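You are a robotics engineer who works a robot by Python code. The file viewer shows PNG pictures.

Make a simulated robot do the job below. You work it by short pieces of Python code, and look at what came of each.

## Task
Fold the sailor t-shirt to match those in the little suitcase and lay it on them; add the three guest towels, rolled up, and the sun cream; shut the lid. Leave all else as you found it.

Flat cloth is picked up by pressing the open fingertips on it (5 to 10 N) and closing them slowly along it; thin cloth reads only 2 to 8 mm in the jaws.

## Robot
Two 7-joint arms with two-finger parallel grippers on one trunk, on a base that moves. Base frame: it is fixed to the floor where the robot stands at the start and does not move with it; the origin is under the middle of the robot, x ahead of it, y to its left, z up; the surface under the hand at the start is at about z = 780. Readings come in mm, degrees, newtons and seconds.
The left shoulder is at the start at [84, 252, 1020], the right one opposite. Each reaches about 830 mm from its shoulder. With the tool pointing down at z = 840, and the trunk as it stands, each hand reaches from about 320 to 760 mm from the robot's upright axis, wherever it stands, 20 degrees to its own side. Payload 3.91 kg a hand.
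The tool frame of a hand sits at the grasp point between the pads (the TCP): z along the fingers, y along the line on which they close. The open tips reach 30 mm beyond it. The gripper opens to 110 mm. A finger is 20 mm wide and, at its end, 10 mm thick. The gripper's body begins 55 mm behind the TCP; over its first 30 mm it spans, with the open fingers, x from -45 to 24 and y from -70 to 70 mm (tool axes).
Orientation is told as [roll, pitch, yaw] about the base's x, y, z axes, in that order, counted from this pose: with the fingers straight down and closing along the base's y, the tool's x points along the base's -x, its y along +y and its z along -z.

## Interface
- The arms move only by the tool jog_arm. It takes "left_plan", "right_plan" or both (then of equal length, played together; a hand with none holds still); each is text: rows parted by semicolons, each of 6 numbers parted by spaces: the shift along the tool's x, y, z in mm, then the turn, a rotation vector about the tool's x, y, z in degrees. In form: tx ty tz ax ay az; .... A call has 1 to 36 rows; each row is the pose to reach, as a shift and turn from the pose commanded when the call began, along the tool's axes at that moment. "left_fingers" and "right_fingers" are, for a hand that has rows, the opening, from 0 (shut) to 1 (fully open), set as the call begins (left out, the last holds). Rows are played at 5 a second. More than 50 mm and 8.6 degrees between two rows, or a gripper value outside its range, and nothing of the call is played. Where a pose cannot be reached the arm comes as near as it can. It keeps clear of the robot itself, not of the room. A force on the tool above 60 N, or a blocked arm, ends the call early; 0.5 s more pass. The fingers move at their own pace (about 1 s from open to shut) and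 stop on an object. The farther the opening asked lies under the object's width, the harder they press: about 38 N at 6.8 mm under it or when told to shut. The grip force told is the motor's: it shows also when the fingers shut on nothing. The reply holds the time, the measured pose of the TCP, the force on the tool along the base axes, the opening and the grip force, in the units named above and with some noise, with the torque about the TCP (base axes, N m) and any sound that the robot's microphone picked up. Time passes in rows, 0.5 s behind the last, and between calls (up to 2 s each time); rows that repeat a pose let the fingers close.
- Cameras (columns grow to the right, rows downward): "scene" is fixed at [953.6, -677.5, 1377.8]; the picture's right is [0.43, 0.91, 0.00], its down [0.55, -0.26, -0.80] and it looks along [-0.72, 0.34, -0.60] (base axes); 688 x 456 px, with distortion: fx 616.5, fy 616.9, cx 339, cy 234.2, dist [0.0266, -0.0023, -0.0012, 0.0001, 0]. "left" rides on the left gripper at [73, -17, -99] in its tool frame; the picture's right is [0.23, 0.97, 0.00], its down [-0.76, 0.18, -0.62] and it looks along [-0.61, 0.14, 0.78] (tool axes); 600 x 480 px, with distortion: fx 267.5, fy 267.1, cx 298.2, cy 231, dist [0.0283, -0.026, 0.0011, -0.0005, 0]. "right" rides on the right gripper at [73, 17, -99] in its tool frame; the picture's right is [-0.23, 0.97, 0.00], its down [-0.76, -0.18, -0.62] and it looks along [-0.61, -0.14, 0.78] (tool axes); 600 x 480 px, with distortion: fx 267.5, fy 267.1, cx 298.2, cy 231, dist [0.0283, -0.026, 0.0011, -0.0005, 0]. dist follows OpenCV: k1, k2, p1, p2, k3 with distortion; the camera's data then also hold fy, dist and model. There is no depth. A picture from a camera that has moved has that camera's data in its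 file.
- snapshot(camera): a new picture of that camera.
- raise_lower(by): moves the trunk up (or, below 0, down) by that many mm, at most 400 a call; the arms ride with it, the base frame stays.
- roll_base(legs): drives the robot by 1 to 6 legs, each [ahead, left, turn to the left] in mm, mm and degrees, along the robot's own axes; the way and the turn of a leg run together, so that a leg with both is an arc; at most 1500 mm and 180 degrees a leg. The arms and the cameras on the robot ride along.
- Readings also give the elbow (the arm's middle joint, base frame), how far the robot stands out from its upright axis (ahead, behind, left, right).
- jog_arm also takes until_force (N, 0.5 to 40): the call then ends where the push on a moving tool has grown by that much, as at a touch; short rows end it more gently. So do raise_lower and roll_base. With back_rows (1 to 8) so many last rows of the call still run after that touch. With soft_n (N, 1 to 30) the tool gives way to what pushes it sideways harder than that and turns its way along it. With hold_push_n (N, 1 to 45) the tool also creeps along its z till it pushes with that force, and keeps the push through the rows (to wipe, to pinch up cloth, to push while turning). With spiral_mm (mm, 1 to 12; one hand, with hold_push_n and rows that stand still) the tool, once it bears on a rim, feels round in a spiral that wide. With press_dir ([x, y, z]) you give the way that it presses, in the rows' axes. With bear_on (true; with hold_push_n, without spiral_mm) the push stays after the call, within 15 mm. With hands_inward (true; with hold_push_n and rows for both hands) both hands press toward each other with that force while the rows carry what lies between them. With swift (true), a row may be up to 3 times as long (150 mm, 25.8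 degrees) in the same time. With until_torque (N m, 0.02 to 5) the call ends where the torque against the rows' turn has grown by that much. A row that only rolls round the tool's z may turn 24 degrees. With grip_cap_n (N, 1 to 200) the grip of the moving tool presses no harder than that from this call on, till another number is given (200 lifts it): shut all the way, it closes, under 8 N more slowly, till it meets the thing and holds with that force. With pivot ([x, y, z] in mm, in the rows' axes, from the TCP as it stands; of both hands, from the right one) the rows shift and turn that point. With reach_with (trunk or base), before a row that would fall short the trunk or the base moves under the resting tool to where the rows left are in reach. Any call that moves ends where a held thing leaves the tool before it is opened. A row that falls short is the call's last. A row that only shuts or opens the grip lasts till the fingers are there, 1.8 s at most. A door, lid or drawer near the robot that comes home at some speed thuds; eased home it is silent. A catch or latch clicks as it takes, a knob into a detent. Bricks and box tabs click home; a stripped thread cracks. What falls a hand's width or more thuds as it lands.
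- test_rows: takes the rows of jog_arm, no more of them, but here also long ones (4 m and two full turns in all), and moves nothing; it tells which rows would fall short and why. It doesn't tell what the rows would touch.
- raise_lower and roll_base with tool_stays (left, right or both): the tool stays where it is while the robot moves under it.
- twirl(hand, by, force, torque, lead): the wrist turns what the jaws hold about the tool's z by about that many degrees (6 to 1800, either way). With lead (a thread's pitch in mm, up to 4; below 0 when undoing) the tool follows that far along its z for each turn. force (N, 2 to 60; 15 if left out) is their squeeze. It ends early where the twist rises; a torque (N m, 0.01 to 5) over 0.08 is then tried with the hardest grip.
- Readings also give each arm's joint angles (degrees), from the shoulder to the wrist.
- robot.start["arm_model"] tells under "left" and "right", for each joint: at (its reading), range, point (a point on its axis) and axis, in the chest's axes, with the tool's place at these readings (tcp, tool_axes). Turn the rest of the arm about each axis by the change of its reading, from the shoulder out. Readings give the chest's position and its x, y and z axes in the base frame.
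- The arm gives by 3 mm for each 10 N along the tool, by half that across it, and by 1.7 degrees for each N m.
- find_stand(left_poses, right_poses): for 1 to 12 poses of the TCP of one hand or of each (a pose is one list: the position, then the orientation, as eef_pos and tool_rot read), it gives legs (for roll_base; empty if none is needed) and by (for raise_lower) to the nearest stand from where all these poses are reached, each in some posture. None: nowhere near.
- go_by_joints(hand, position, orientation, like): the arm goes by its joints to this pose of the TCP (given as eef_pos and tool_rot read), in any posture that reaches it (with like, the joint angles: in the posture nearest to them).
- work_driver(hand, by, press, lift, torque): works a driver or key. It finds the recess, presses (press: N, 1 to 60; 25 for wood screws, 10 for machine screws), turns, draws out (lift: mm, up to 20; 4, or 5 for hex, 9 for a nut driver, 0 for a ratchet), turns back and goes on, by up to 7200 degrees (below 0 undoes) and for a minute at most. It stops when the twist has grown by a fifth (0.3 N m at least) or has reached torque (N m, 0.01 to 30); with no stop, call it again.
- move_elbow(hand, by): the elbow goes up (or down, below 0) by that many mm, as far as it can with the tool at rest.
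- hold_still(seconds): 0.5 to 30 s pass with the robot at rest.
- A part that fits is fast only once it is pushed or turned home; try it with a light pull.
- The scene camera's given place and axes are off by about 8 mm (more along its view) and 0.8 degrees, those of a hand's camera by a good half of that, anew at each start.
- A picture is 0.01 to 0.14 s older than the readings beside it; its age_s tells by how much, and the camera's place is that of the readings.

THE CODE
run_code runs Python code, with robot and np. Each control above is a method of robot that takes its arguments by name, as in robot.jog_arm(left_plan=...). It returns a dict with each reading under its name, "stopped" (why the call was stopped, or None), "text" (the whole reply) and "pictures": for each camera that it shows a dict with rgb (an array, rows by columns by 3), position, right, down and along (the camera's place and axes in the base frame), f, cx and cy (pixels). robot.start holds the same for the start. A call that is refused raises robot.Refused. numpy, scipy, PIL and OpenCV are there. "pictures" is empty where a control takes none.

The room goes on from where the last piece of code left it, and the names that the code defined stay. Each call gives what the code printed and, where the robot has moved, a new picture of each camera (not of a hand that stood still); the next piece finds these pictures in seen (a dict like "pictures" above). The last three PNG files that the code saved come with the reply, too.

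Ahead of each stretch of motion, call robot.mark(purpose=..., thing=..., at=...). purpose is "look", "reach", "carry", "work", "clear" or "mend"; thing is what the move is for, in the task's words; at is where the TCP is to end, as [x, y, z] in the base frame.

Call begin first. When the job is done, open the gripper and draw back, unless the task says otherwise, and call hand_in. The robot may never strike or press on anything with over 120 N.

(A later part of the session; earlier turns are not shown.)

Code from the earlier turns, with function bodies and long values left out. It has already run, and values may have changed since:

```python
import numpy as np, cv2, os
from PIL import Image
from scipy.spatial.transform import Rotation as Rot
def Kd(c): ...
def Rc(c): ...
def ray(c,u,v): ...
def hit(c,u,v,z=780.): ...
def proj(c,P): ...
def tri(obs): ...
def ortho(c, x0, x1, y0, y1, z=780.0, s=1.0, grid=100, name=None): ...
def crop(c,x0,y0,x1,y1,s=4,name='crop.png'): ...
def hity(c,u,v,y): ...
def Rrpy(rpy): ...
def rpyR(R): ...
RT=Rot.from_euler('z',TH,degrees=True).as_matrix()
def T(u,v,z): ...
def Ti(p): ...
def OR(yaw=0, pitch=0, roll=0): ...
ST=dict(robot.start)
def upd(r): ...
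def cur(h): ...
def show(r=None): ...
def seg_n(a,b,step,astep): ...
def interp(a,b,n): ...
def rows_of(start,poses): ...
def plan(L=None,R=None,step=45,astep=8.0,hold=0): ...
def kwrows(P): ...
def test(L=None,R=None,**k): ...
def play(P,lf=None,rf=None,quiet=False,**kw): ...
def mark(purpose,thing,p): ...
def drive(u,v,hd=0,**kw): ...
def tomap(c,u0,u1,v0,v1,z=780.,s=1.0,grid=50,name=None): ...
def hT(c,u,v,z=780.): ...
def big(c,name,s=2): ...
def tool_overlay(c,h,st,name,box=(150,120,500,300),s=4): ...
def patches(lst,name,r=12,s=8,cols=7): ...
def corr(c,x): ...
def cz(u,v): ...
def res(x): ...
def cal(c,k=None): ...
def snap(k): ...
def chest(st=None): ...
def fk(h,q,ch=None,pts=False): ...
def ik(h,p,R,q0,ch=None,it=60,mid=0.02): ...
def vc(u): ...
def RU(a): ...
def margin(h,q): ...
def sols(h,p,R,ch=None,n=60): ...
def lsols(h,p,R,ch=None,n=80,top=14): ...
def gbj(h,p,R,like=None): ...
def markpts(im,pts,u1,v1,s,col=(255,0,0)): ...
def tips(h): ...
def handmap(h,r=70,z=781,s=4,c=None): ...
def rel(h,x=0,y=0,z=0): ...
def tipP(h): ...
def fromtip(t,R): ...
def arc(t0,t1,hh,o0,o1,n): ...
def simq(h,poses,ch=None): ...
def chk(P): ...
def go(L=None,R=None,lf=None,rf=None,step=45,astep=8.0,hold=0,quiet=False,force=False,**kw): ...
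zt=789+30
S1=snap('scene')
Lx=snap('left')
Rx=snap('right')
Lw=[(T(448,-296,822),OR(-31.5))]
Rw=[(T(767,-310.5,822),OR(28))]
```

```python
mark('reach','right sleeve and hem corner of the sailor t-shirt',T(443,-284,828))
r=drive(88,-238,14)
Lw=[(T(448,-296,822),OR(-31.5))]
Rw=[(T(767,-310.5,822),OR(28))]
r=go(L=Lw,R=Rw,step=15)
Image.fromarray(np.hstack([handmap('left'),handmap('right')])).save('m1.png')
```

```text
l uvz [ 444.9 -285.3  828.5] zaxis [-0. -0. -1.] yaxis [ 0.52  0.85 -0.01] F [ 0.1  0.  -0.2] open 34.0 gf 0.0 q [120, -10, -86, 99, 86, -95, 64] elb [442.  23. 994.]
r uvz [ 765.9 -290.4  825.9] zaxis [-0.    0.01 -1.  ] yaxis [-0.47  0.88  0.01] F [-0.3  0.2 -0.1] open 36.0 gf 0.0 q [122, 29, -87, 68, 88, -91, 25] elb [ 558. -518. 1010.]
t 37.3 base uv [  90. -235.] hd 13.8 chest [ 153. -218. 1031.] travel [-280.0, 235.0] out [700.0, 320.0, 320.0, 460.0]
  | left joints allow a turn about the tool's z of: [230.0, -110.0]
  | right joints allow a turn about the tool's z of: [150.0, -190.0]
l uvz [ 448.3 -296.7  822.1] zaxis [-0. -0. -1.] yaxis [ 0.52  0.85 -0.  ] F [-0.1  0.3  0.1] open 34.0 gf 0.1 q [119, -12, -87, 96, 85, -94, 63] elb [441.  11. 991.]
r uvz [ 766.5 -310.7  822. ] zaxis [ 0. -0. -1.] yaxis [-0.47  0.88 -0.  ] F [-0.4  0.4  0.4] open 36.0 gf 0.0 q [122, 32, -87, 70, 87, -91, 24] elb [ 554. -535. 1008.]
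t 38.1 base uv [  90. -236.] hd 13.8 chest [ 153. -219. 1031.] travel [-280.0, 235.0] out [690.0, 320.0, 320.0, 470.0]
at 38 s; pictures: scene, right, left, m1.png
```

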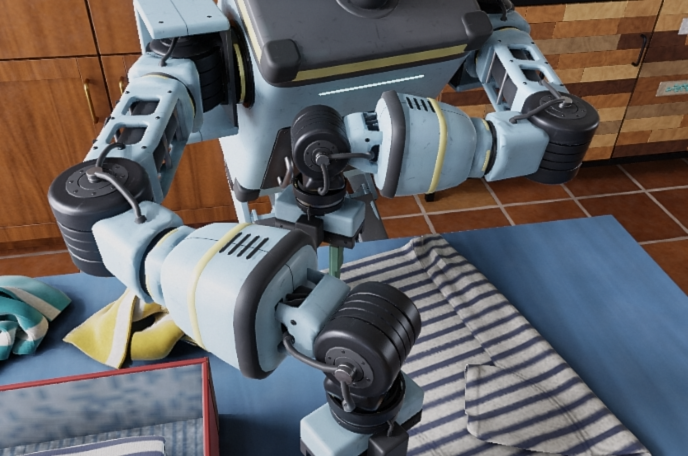

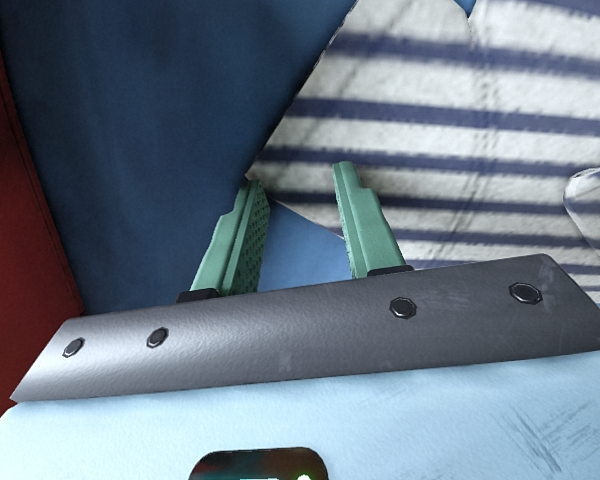

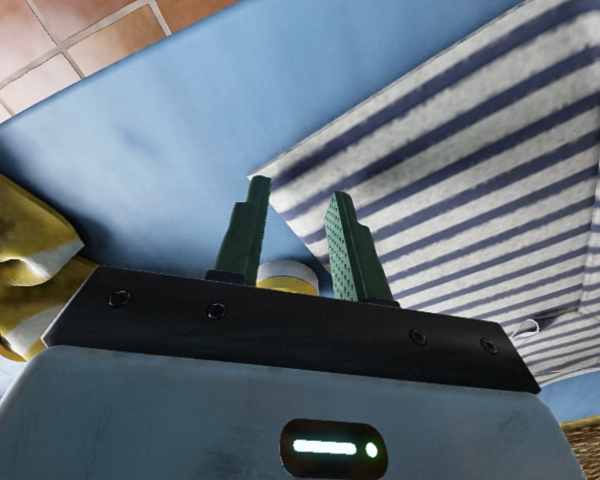

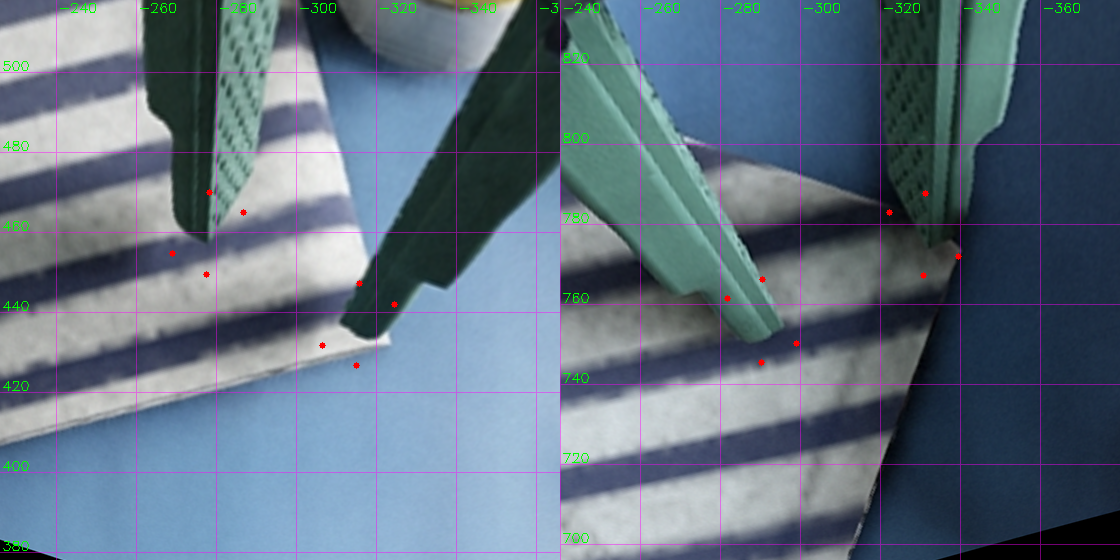

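```python
P={'left':[rel('left',0,-3,7)]*4,'right':[rel('right',0,-1,7)]*4}
r=play(P,hold_push_n=7)
P={'left':[rel('left',0,y,0) for y in (4,8,12,15,15,15,15)],'right':[rel('right',0,y,0) for y in (4,8,12,16,16,16,16)]}
r=play(P,lf=0,rf=0,hold_push_n=7,grip_cap_n=35)
Image.fromarray(np.hstack([handmap('left',r=90,s=3),handmap('right',r=90,s=3)])).save('m1.png')
S1=snap('scene');tomap(S1,340,800,-400,100,z=782,s=2,grid=20,name='m2.png')
```

```text
| left joints allow a turn about the tool's z of: [230.0, -110.0]
  | right joints allow a turn about the tool's z of: [150.0, -190.0]
l uvz [ 446.  -298.9  810. ] zaxis [-0. -0. -1.] yaxis [ 0.52  0.85 -0.  ] F [-0.9  1.1  7.2] open 33.7 gf 0.0 q [118, -12, -88, 96, 84, -93, 63] elb [440.  10. 984.]
r uvz [ 767.3 -311.5  813.6] zaxis [ 0.  0. -1.] yaxis [-0.47  0.88  0.  ] F [ 0.1 -0.5  7.6] open 36.0 gf 0.1 q [121, 32, -86, 70, 87, -90, 24] elb [ 554. -535. 1003.]
t 39.0 base uv [  90. -236.] hd 13.8 chest [ 152. -219. 1031.] travel [-280.0, 235.0] out [690.0, 320.0, 320.0, 470.0]
  | left joints allow a turn about the tool's z of: [230.0, -110.0]
  | right joints allow a turn about the tool's z of: [140.0, -190.0]
l uvz [ 453.3 -287.5  810. ] zaxis [-0. -0. -1.] yaxis [ 0.52  0.85 -0.01] F [-1.4 -1.6  7.3] open 2.4 gf 13.1 q [118, -10, -88, 97, 84, -93, 61] elb [440.  22. 983.]
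r uvz [ 760.4 -298.7  813.7] zaxis [ 0.  0. -1.] yaxis [-0.47  0.88 -0.  ] F [ 1.5 -1.6  6.5] open 2.0 gf 37.8 q [121, 31, -86, 71, 86, -90, 26] elb [ 555. -528. 1002.]
t 40.7 base uv [  90. -236.] hd 13.8 chest [ 152. -219. 1031.] travel [-280.0, 235.0] out [690.0, 320.0, 320.0, 460.0]
at 41 s; pictures: scene, right, left, m1.png, m2.png
```

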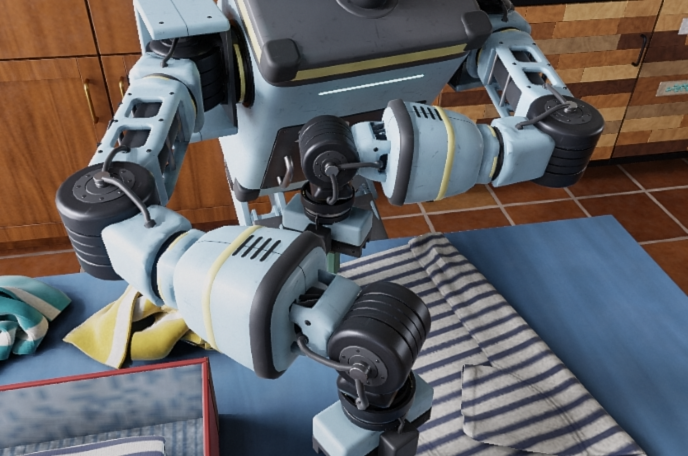

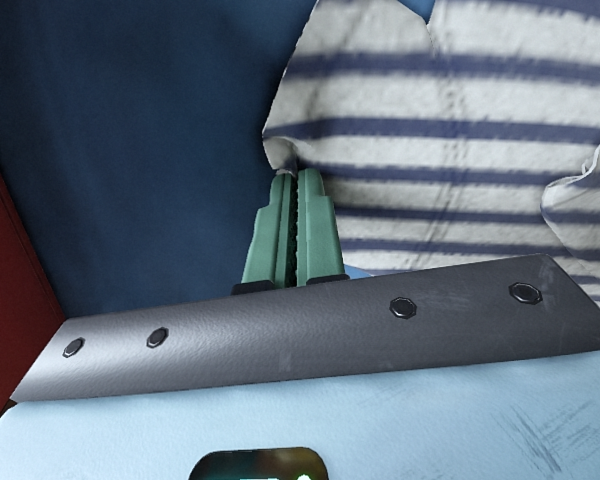

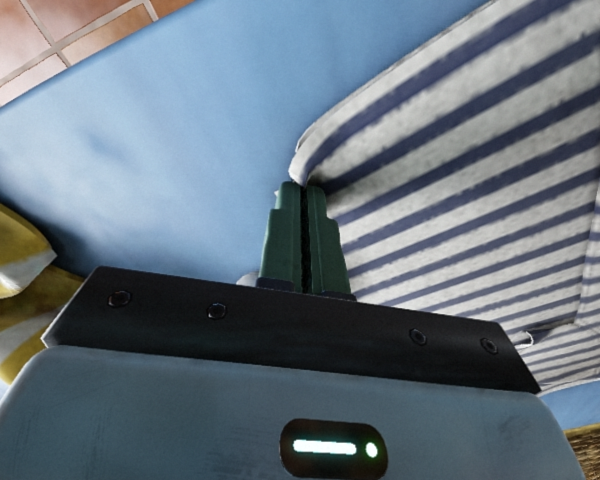

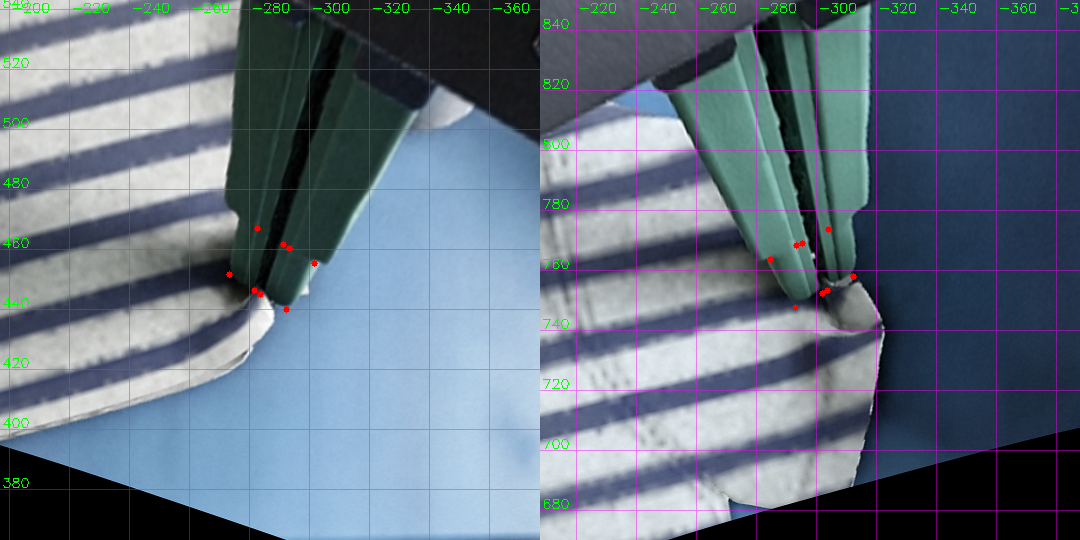

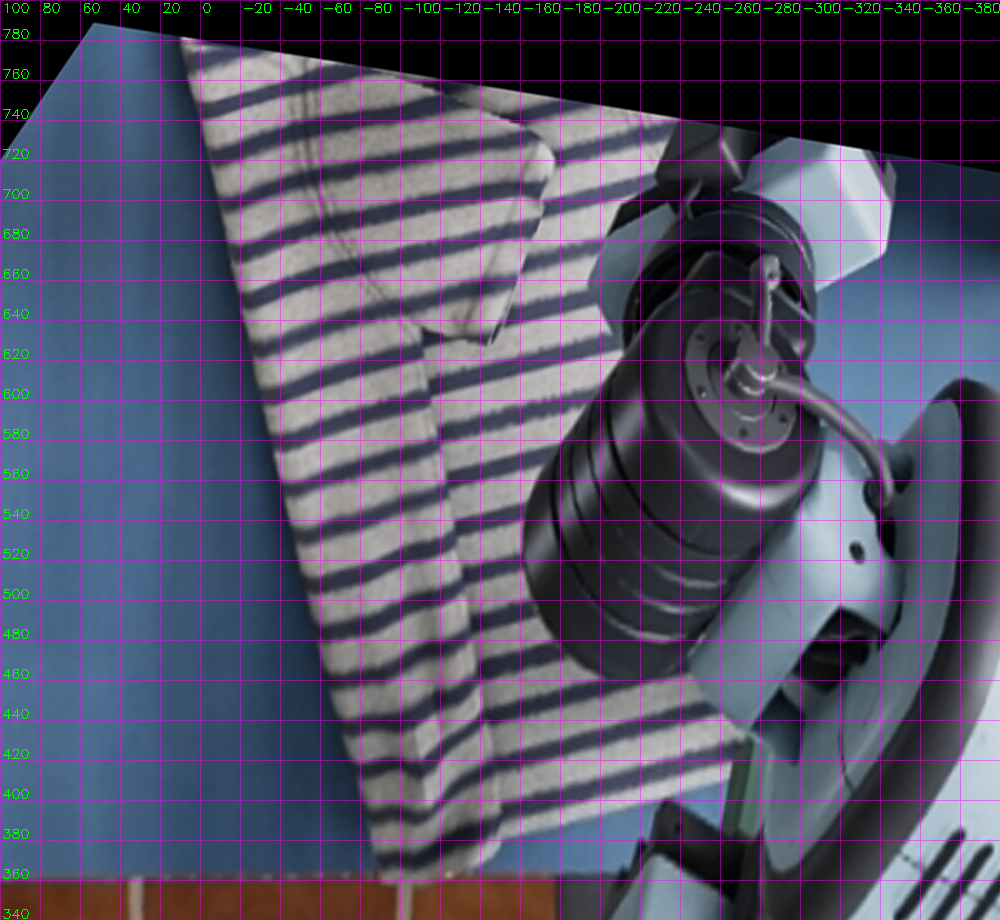

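```python
def RZ(a): return Rot.from_euler('z',a,degrees=True).as_matrix()
def ORh(yaw=0,pitch=0,roll=0,phi=0): return RZ(phi)@OR(yaw,pitch,roll)
def arc(t0,t1,hh,o0,o1,n,phi=0):
    out=[]
    for k in range(1,n+1):
        s=k/n; s2=0.5*s+0.5*(3*s*s-2*s**3); c=(1-np.cos(np.pi*s2))/2
        t=np.array(t0)+(np.array(t1)-np.array(t0))*c; t[2]+=hh*np.sin(np.pi*s2)
        o=np.array(o0)+(np.array(o1)-np.array(o0))*s
        out.append(fromtip(t,ORh(*o,phi=phi)))
    return out
PH=14.3
def SF(a,n,z): return RZ(PH)@np.array([a,n,z],float)
tl,tr=tipP('left'),tipP('right'); print(RZ(-PH)@tl,RZ(-PH)@tr)
P={'right':arc(tr,SF(663,-262,tr[2]+17),88,(28-PH,0,0),(-10,14,-22),14,PH),
   'left':arc(tl,SF(368,-337,tl[2]+12),24,(-31.5-PH,0,0),(20,10,-36),14,PH)}
if chk(P):
    mark('work','fold the right side of the sailor t-shirt',P['right'][-1][0])
    r=play(P)
    S1=snap('scene'); tomap(S1,340,800,-400,100,z=783,s=2,grid=20,name='m1.png')
```

```text
[ 368.15381892 -390.7117196   780.00041123] [ 663.19843478 -477.28469732  783.70022846]
  | left joints allow a turn about the tool's z of: [360.0, -90.0]
  | right joints allow a turn about the tool's z of: [100.0, -240.0]
l uvz [ 432.  -219.   813.3] zaxis [ 0.31 -0.52 -0.79] yaxis [-0.46  0.65 -0.61] F [0.3 1.  0.5] open 2.0 gf 12.2 q [98, 19, -80, 133, 50, -77, 128] elb [372. 178. 880.]
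r uvz [696.4 -80.8 823.9] zaxis [ 0.32 -0.3  -0.9 ] yaxis [-0.02  0.95 -0.32] F [ 0.2 -0.1  0.1] open 2.0 gf 37.8 q [124, -7, -96, 55, 70, -97, 70] elb [ 529. -314. 1018.]
t 44.0 base uv [  90. -236.] hd 13.8 chest [ 152. -219. 1033.] travel [-280.0, 235.0] out [660.0, 320.0, 400.0, 310.0]
at 44 s; pictures: scene, right, left, m1.png
```

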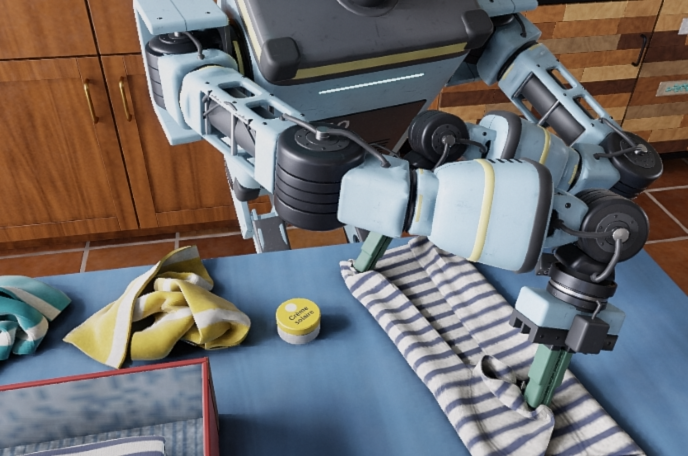

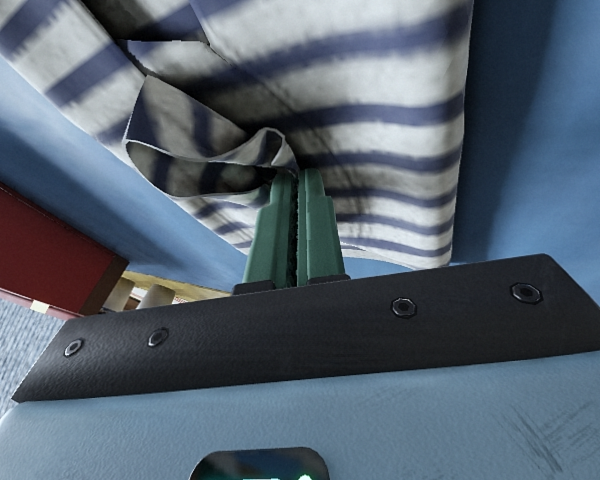

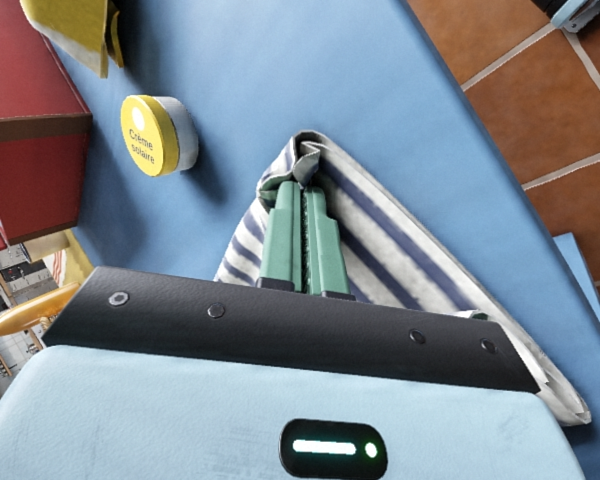

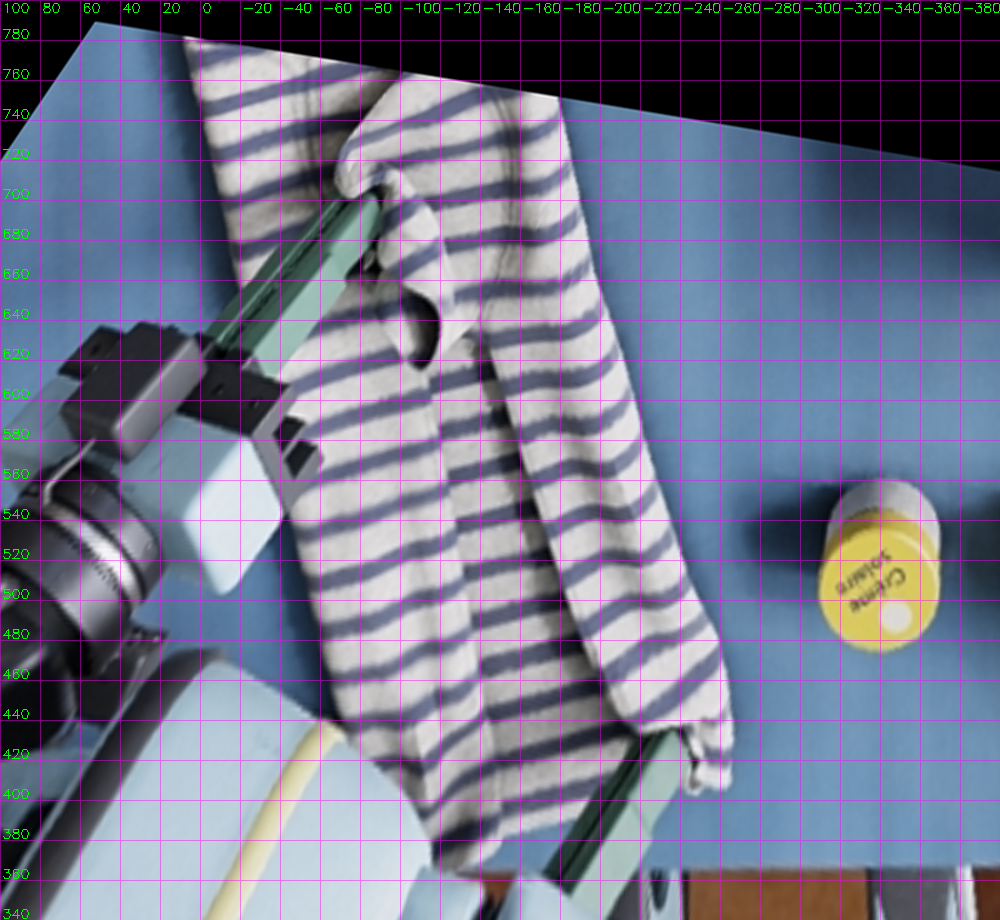

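```python
def ft(a,n,z,o): return fromtip(SF(a,n,z),ORh(*o,phi=PH))
P={'right':[ft(663,-261,800,(-10,13,-17)),ft(663,-258,800,(-10,12,-11)),ft(662,-252,799,(-10,11,-5)),ft(660,-242,798,(-10,10,0)),ft(658,-230,798,(-10,10,3)),ft(657,-216,799,(-10,10,3)),ft(656,-202,800,(-10,10,3)),ft(650,-195,820,(-10,10,3)),ft(635,-215,855,(-8,8,2)),ft(615,-245,880,(-5,5,0))],
   'left':[ft(368,-336,794,(20,9,-30)),ft(367,-334,796,(20,8,-23)),ft(366,-331,795,(20,6,-16)),ft(364,-325,793,(20,4,-9)),ft(361,-316,792,(20,2,-3)),ft(358,-306,792,(20,0,0)),ft(355,-296,795,(20,0,0)),ft(355,-285,818,(17,0,0)),ft(360,-260,852,(12,0,0)),ft(370,-225,878,(6,0,0))]}
if chk(P):
    mark('clear','right side of the sailor t-shirt',P['right'][-1][0])
    r=play(P,lf=0.2,rf=0.25)
    S1=snap('scene'); tomap(S1,340,800,-400,100,z=783,s=2,grid=20,name='m1.png')
```

```text
| left joints allow a turn about the tool's z of: [280.0, -60.0]
  | right joints allow a turn about the tool's z of: [100.0, -240.0]
l uvz [ 413.9 -126.6  908.4] zaxis [-0.  0. -1.] yaxis [-0.35  0.94  0.01] F [ 0.   0.2 -0.1] open 22.1 gf 0.1 q [128, 17, -77, 124, 100, -100, 115] elb [ 408.  176. 1042.]
r uvz [655.6 -85.7 910.5] zaxis [ 0.07  0.02 -1.  ] yaxis [-0.16  0.99  0.01] F [0.1 0.1 0. ] open 27.9 gf 0.0 q [128, 5, -81, 70, 86, -98, 69] elb [ 552. -379. 1045.]
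t 48.3 base uv [  90. -236.] hd 13.8 chest [ 153. -219. 1030.] travel [-280.0, 235.0] out [630.0, 320.0, 390.0, 320.0]
at 48 s; pictures: scene, right, left, m1.png
```

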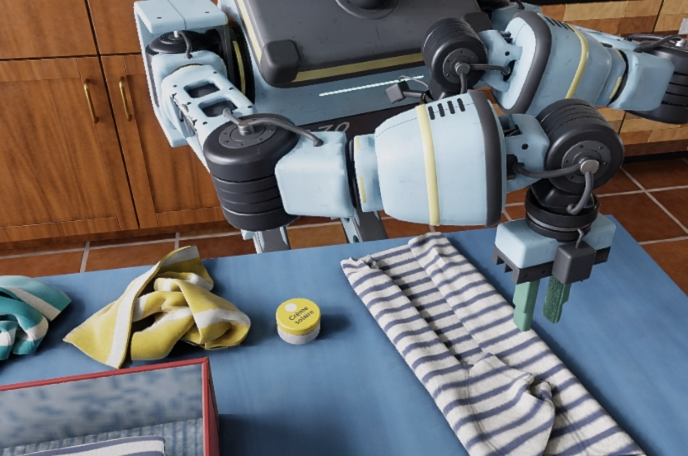

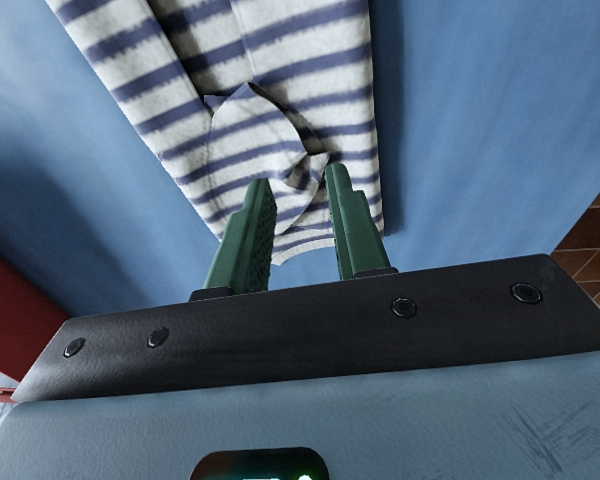

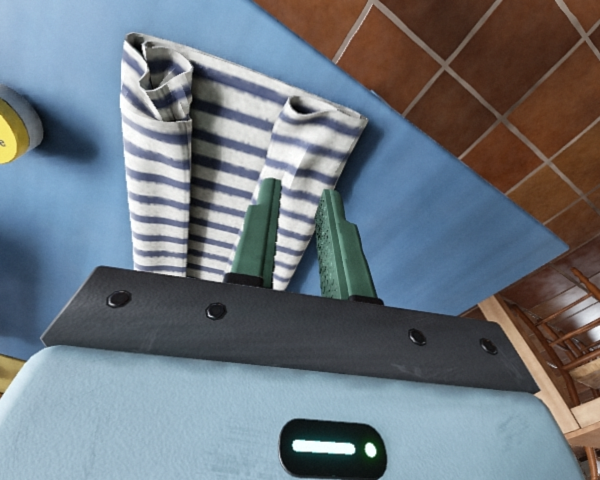

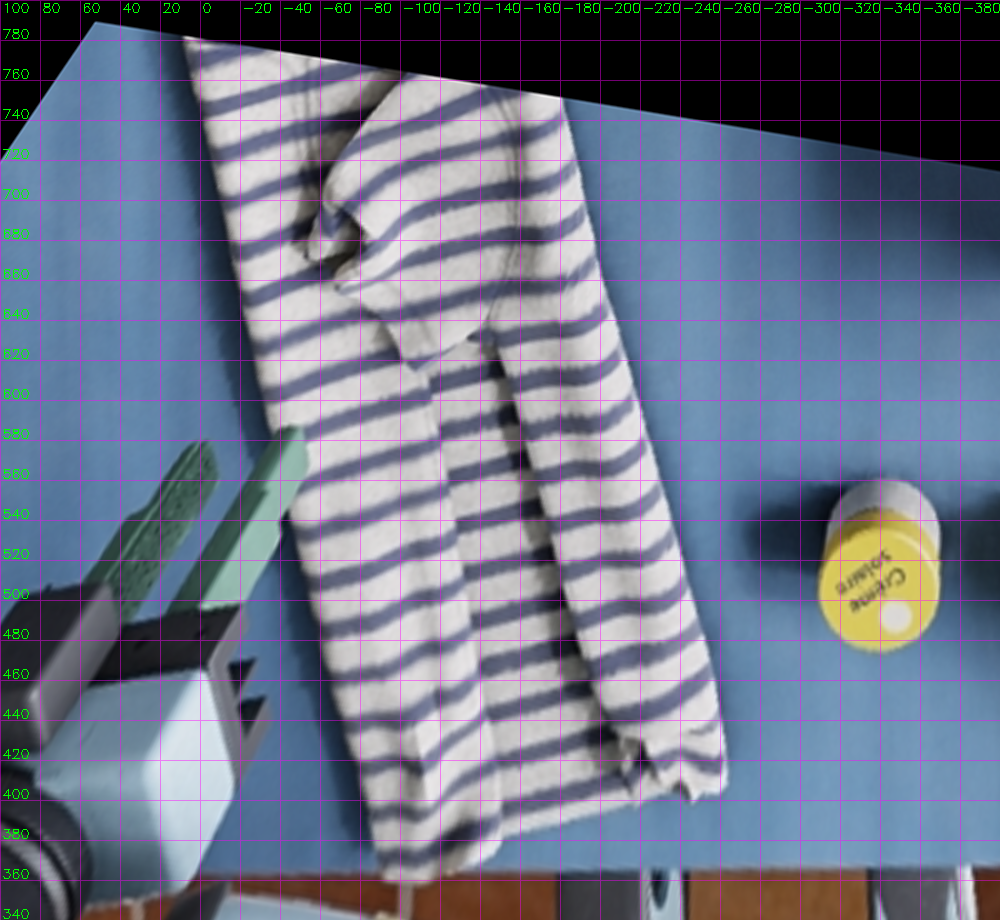

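```python
def smap(c,a0,a1,n0,n1,phi,z=783,s=2,grid=20,name=None):
    d=dict(c); M=RZ(-phi)@RT.T
    for k in ('position','right','down','along'): d[k]=M@np.array(c[k])
    return ortho(d,a0,a1,n0,n1,z,s,grid,name)
Rx=snap('right');Lx=snap('left')
ims=[smap(c,300,820,-400,-150,PH,z=785,s=1.8) for c in (S1,Rx,Lx)]
Image.fromarray(np.hstack(ims)).save('m1.png')
b=ST['robot x, y, heading']; print('base a,n',RZ(-PH)@Ti([b[0],b[1],0]))
```

```text
base a,n [  28.71415356 -250.49492487    0.        ]
at 48 s; pictures: m1.png
```

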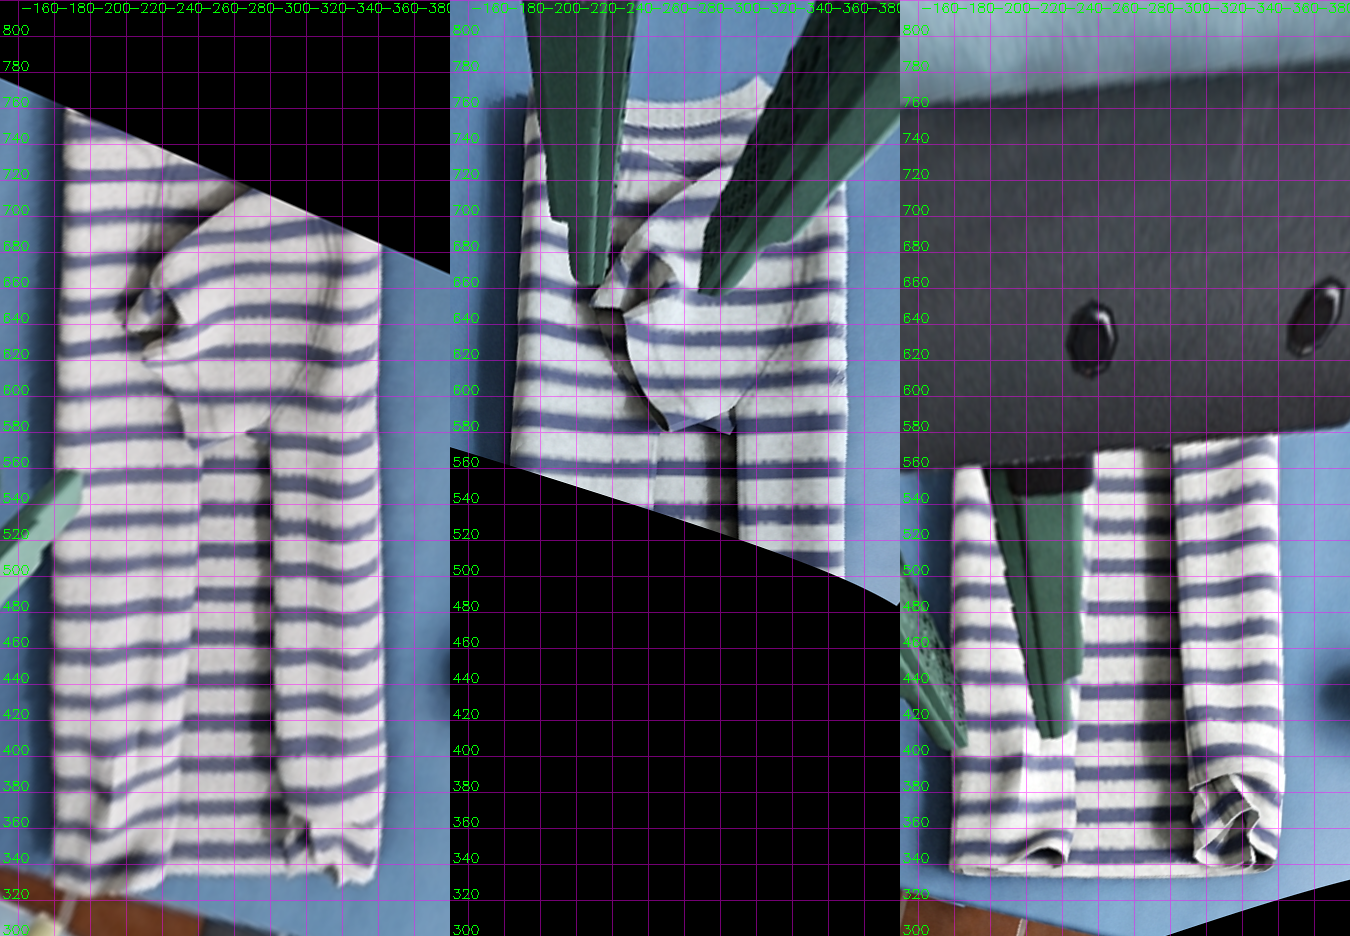

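```python
def driveS(a,n,phi,**kw):
    p=RZ(phi)@np.array([a,n,0.]); return drive(p[0],p[1],phi,**kw)
def ft(a,n,z,o,phi=None):
    phi=PH if phi is None else phi
    return fromtip(RZ(phi)@np.array([a,n,z],float),ORh(*o,phi=phi))
mark('reach','shoulders of the sailor t-shirt',ft(735,-207,830,(-90,0,-7))[0])
driveS(85,-276,PH)
Lw=[ft(620,-170,875,(-60,0,-5)),ft(733,-205,830,(-90,0,-7))]
Rw=[ft(715,-360,870,(55,0,5)),ft(728,-350,830,(90,0,7))]
r=go(L=Lw,R=Rw,lf=0.38,rf=0.38)
Rx=snap('right');Lx=snap('left')
def stips(h,phi): return [RZ(-phi)@t for t in tips(h)]
ims=[]
for c,h in ((Lx,'left'),(Rx,'right')):
    im=smap(c,640,820,-390,-160,PH,z=786,s=3); markpts(im,stips(h,PH),820,-160,3); ims.append(im)
Image.fromarray(np.hstack(ims)).save('m1.png')
```

```text
l uvz [ 473.5 -134.5  907.7] zaxis [-0.  0. -1.] yaxis [-0.36  0.93  0.01] F [ 0.3  0.1 -0.1] open 22.1 gf 0.0 q [128, 17, -77, 124, 100, -100, 115] elb [ 465.  168. 1041.]
r uvz [714.3 -91.  909.5] zaxis [ 0.08  0.02 -1.  ] yaxis [-0.17  0.99  0.  ] F [0.  0.  0.2] open 27.9 gf 0.1 q [128, 5, -81, 70, 86, -98, 69] elb [ 613. -385. 1045.]
t 49.6 base uv [ 149. -247.] hd 14.4 chest [ 213. -229. 1030.] travel [-279.0, 235.0] out [630.0, 320.0, 390.0, 320.0]
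  | left joints allow a turn about the tool's z of: [120.0, -210.0]
  | right joints allow a turn about the tool's z of: [210.0, -120.0]
l uvz [759.4 -13.2 859.7] zaxis [ 0.03 -0.12 -0.99] yaxis [0.97 0.24 0.  ] F [-0.2  0.6  0.2] open 42.2 gf 0.0 q [122, 12, -79, 58, 87, -93, -44] elb [ 478.  141. 1010.]
r uvz [ 792.1 -162.6  860.4] zaxis [-0.03  0.12 -0.99] yaxis [-0.97 -0.25  0.  ] F [0.1 0.1 0.2] open 41.8 gf 0.1 q [123, 14, -80, 61, 88, -92, -43] elb [ 623. -436. 1013.]
t 52.8 base uv [ 150. -247.] hd 14.4 chest [ 213. -228. 1030.] travel [-279.0, 235.0] out [700.0, 320.0, 370.0, 380.0]
at 53 s; pictures: scene, right, left, m1.png
```

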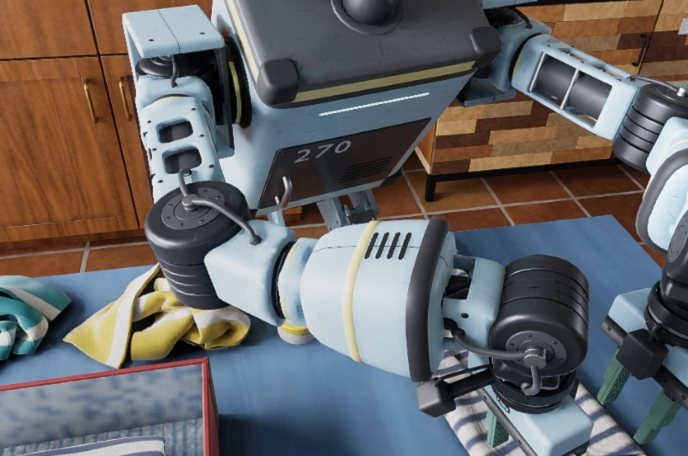

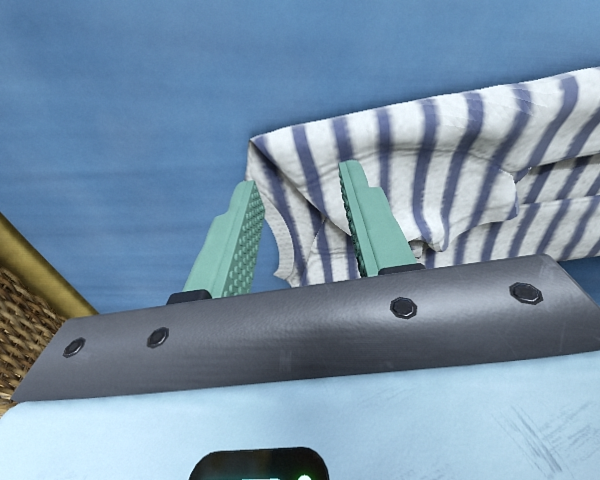

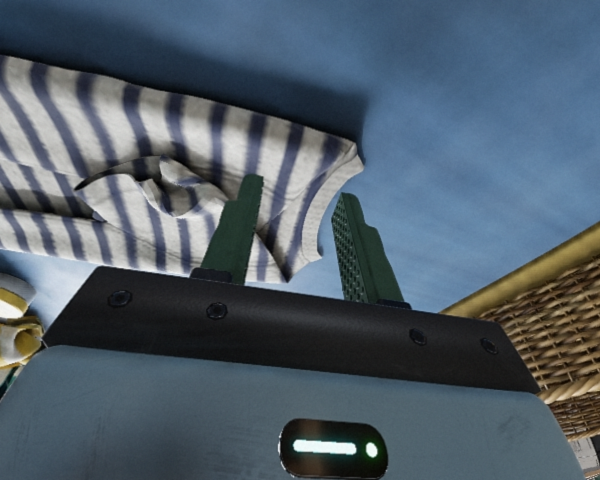

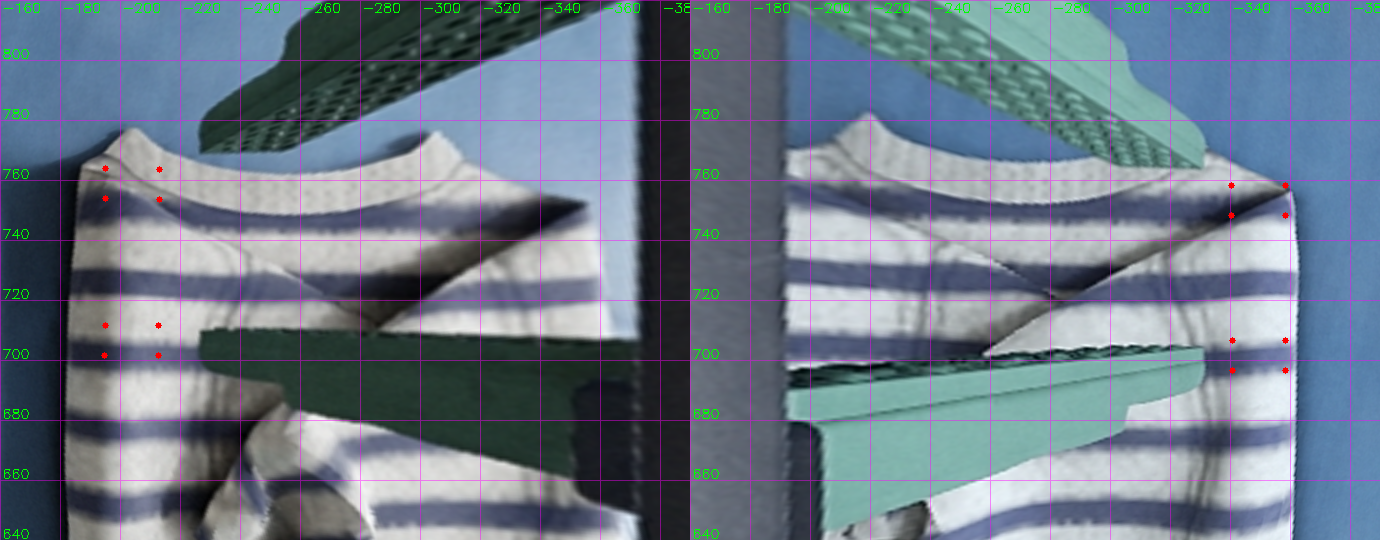

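```python
r=go(L=[ft(733,-202,797,(-90,0,-6))],R=[ft(728,-348,800,(90,0,6))],step=18,quiet=True)
P={'left':[rel('left',0,0,5)]*5,'right':[rel('right',0,0,5)]*5}
r=play(P,hold_push_n=8)
P={'left':[rel('left',0,-y,0) for y in (4,8,12,16,16,16,16)],'right':[rel('right',0,y,0) for y in (4,8,12,16,16,16,16)]}
r=play(P,lf=0,rf=0,hold_push_n=8,grip_cap_n=38)
print(RZ(-PH)@tipP('left'),RZ(-PH)@tipP('right'))
```

```text
| left joints allow a turn about the tool's z of: [120.0, -220.0]
  | right joints allow a turn about the tool's z of: [210.0, -120.0]
  | left joints allow a turn about the tool's z of: [120.0, -220.0]
  | right joints allow a turn about the tool's z of: [210.0, -120.0]
l uvz [759.9 -14.  811.8] zaxis [ 0.02 -0.1  -0.99] yaxis [ 0.97  0.25 -0.  ] F [0.3 1.  8.4] open 41.8 gf 0.0 q [119, 12, -82, 58, 86, -89, -44] elb [478. 138. 990.]
r uvz [ 791.5 -159.3  815.8] zaxis [-0.03  0.11 -0.99] yaxis [-0.97 -0.25 -0.  ] F [0.5 0.1 5.6] open 41.8 gf 0.2 q [119, 13, -81, 60, 86, -89, -43] elb [ 622. -433.  989.]
t 54.8 base uv [ 150. -247.] hd 14.4 chest [ 212. -229. 1030.] travel [-279.0, 235.0] out [700.0, 320.0, 360.0, 370.0]
  | left joints allow a turn about the tool's z of: [130.0, -210.0]
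  | right joints allow a turn about the tool's z of: [210.0, -130.0]
l uvz [745.3 -19.3 811.7] zaxis [ 0.03 -0.1  -0.99] yaxis [0.97 0.25 0.01] F [2.2 0.5 7.7] open 4.8 gf 9.0 q [118, 14, -82, 64, 85, -89, -41] elb [472. 152. 987.]
r uvz [ 776.6 -161.9  815.9] zaxis [-0.02  0.11 -0.99] yaxis [-0.97 -0.25 -0.01] F [1.4 1.7 7.2] open 3.4 gf 6.6 q [118, 16, -81, 67, 85, -89, -40] elb [ 623. -448.  986.]
t 56.5 base uv [ 150. -247.] hd 14.4 chest [ 212. -229. 1030.] travel [-279.0, 235.0] out [690.0, 320.0, 380.0, 380.0]
[ 717.68118898 -205.84875717  781.86005174] [ 712.88019875 -345.39255445  786.08339673]
at 57 s; pictures: scene, right, left
```

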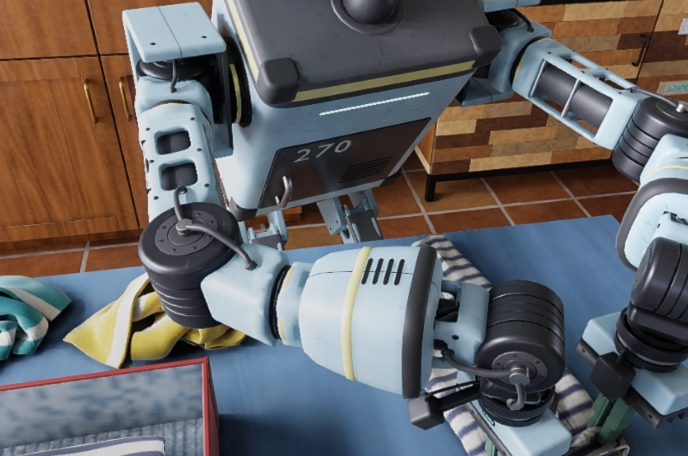

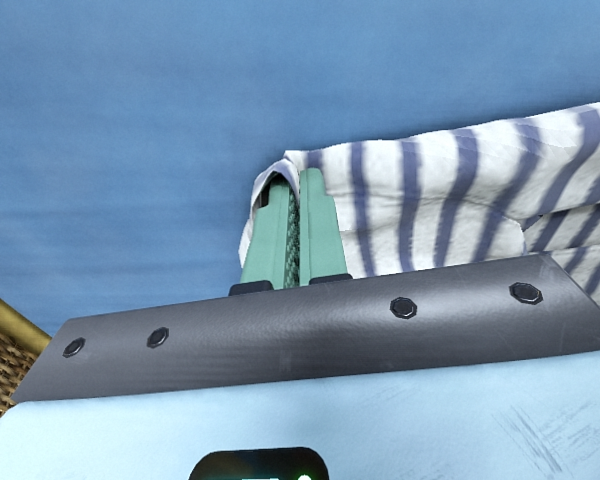

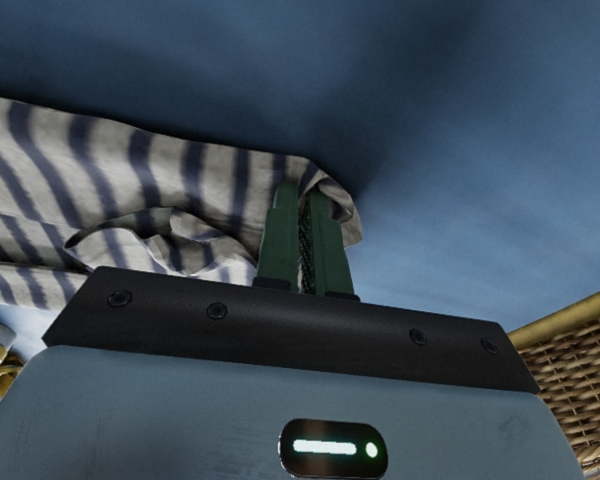

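```python
tl,tr=RZ(-PH)@tipP('left'),RZ(-PH)@tipP('right')
def both(da,dz,pitch,dn=0):
    return ft(tl[0]+da,tl[1]+dn,tl[2]+dz,(-90,pitch,-6)),ft(tr[0]+da,tr[1]-dn,tr[2]+dz,(90,pitch,6))
seq=[(-2,6,0),(-7,18,0),(-17,35,0),(-31,53,1),(-48,72,2),(-66,90,4),(-84,104,6),(-99,112,8)]
P={'left':[both(*s)[0] for s in seq],'right':[both(*s)[1] for s in seq]}
mark('work','fold the sailor t-shirt in half',ft(385,-206,805,(-90,38,-6))[0])
if chk(P): r=play(P,lf=0,rf=0,grip_cap_n=200)
```

```text
| left joints allow a turn about the tool's z of: [150.0, -190.0]
  | right joints allow a turn about the tool's z of: [190.0, -150.0]
l uvz [645.6 -43.8 919.7] zaxis [ 0.16 -0.07 -0.99] yaxis [0.96 0.26 0.13] F [ 0.4 -0.4  0.1] open 4.1 gf 7.4 q [126, 26, -76, 99, 87, -96, -16] elb [ 440.  211. 1032.]
r uvz [ 677.4 -187.3  924.4] zaxis [ 0.1   0.13 -0.99] yaxis [-0.96 -0.24 -0.13] F [-0.2  0.7  0.1] open 3.1 gf 5.7 q [126, 26, -76, 100, 88, -97, -16] elb [ 622. -508. 1033.]
t 58.7 base uv [ 150. -247.] hd 14.4 chest [ 213. -229. 1031.] travel [-279.0, 235.0] out [580.0, 320.0, 440.0, 440.0]
at 59 s; pictures: scene, right, left
```

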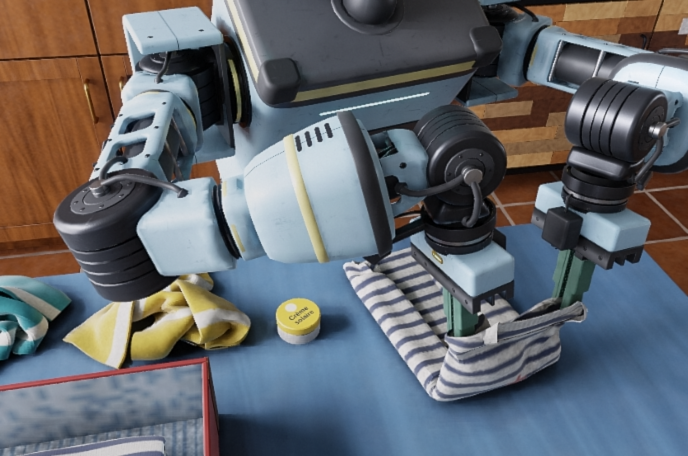

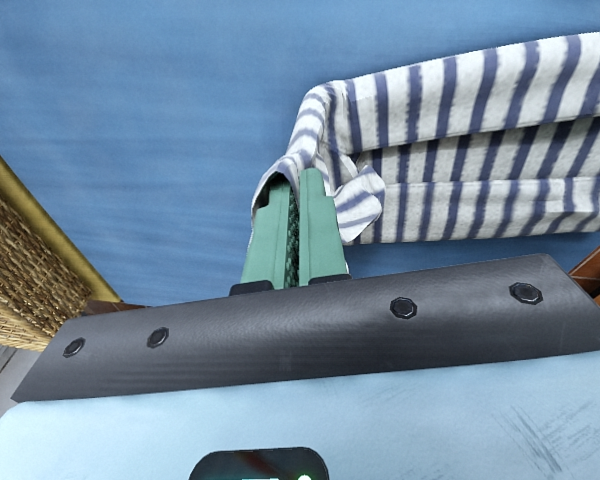

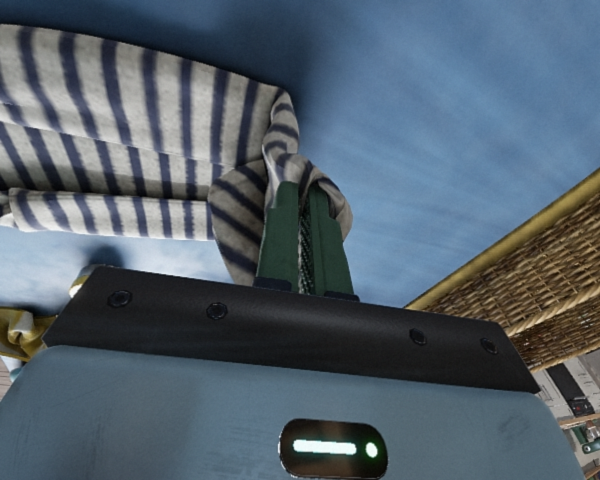

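```python
r=upd(robot.roll_base(legs=[[-140,0,0]])); show(r)
t2l,t2r=RZ(-PH)@tipP('left'),RZ(-PH)@tipP('right'); print(t2l,t2r)
Rx=snap('right');Lx=snap('left');S1=snap('scene')
ims=[smap(c,280,640,-400,-150,PH,z=785,s=1.8) for c in (S1,Rx,Lx)]
Image.fromarray(np.hstack(ims)).save('m1.png')
```

```text
l uvz [510.5 -78.5 920. ] zaxis [ 0.15 -0.07 -0.99] yaxis [0.96 0.26 0.13] F [ 0.2 -0.4 -0.2] open 4.1 gf 6.9 q [126, 26, -76, 99, 88, -96, -17] elb [ 305.  176. 1032.]
r uvz [ 542.3 -221.4  924.2] zaxis [ 0.1   0.13 -0.99] yaxis [-0.96 -0.24 -0.13] F [-0.   0.9 -0.2] open 3.1 gf 5.7 q [126, 26, -76, 100, 88, -97, -16] elb [ 487. -542. 1033.]
t 60.8 base uv [  13. -284.] hd 14.4 chest [  77. -263. 1031.] travel [-279.0, 235.0] out [580.0, 320.0, 440.0, 440.0]
[ 479.28189073 -205.17630495  890.42798659] [ 474.67300372 -345.59679549  894.59860725]
at 61 s; pictures: scene, right, left, m1.png
```

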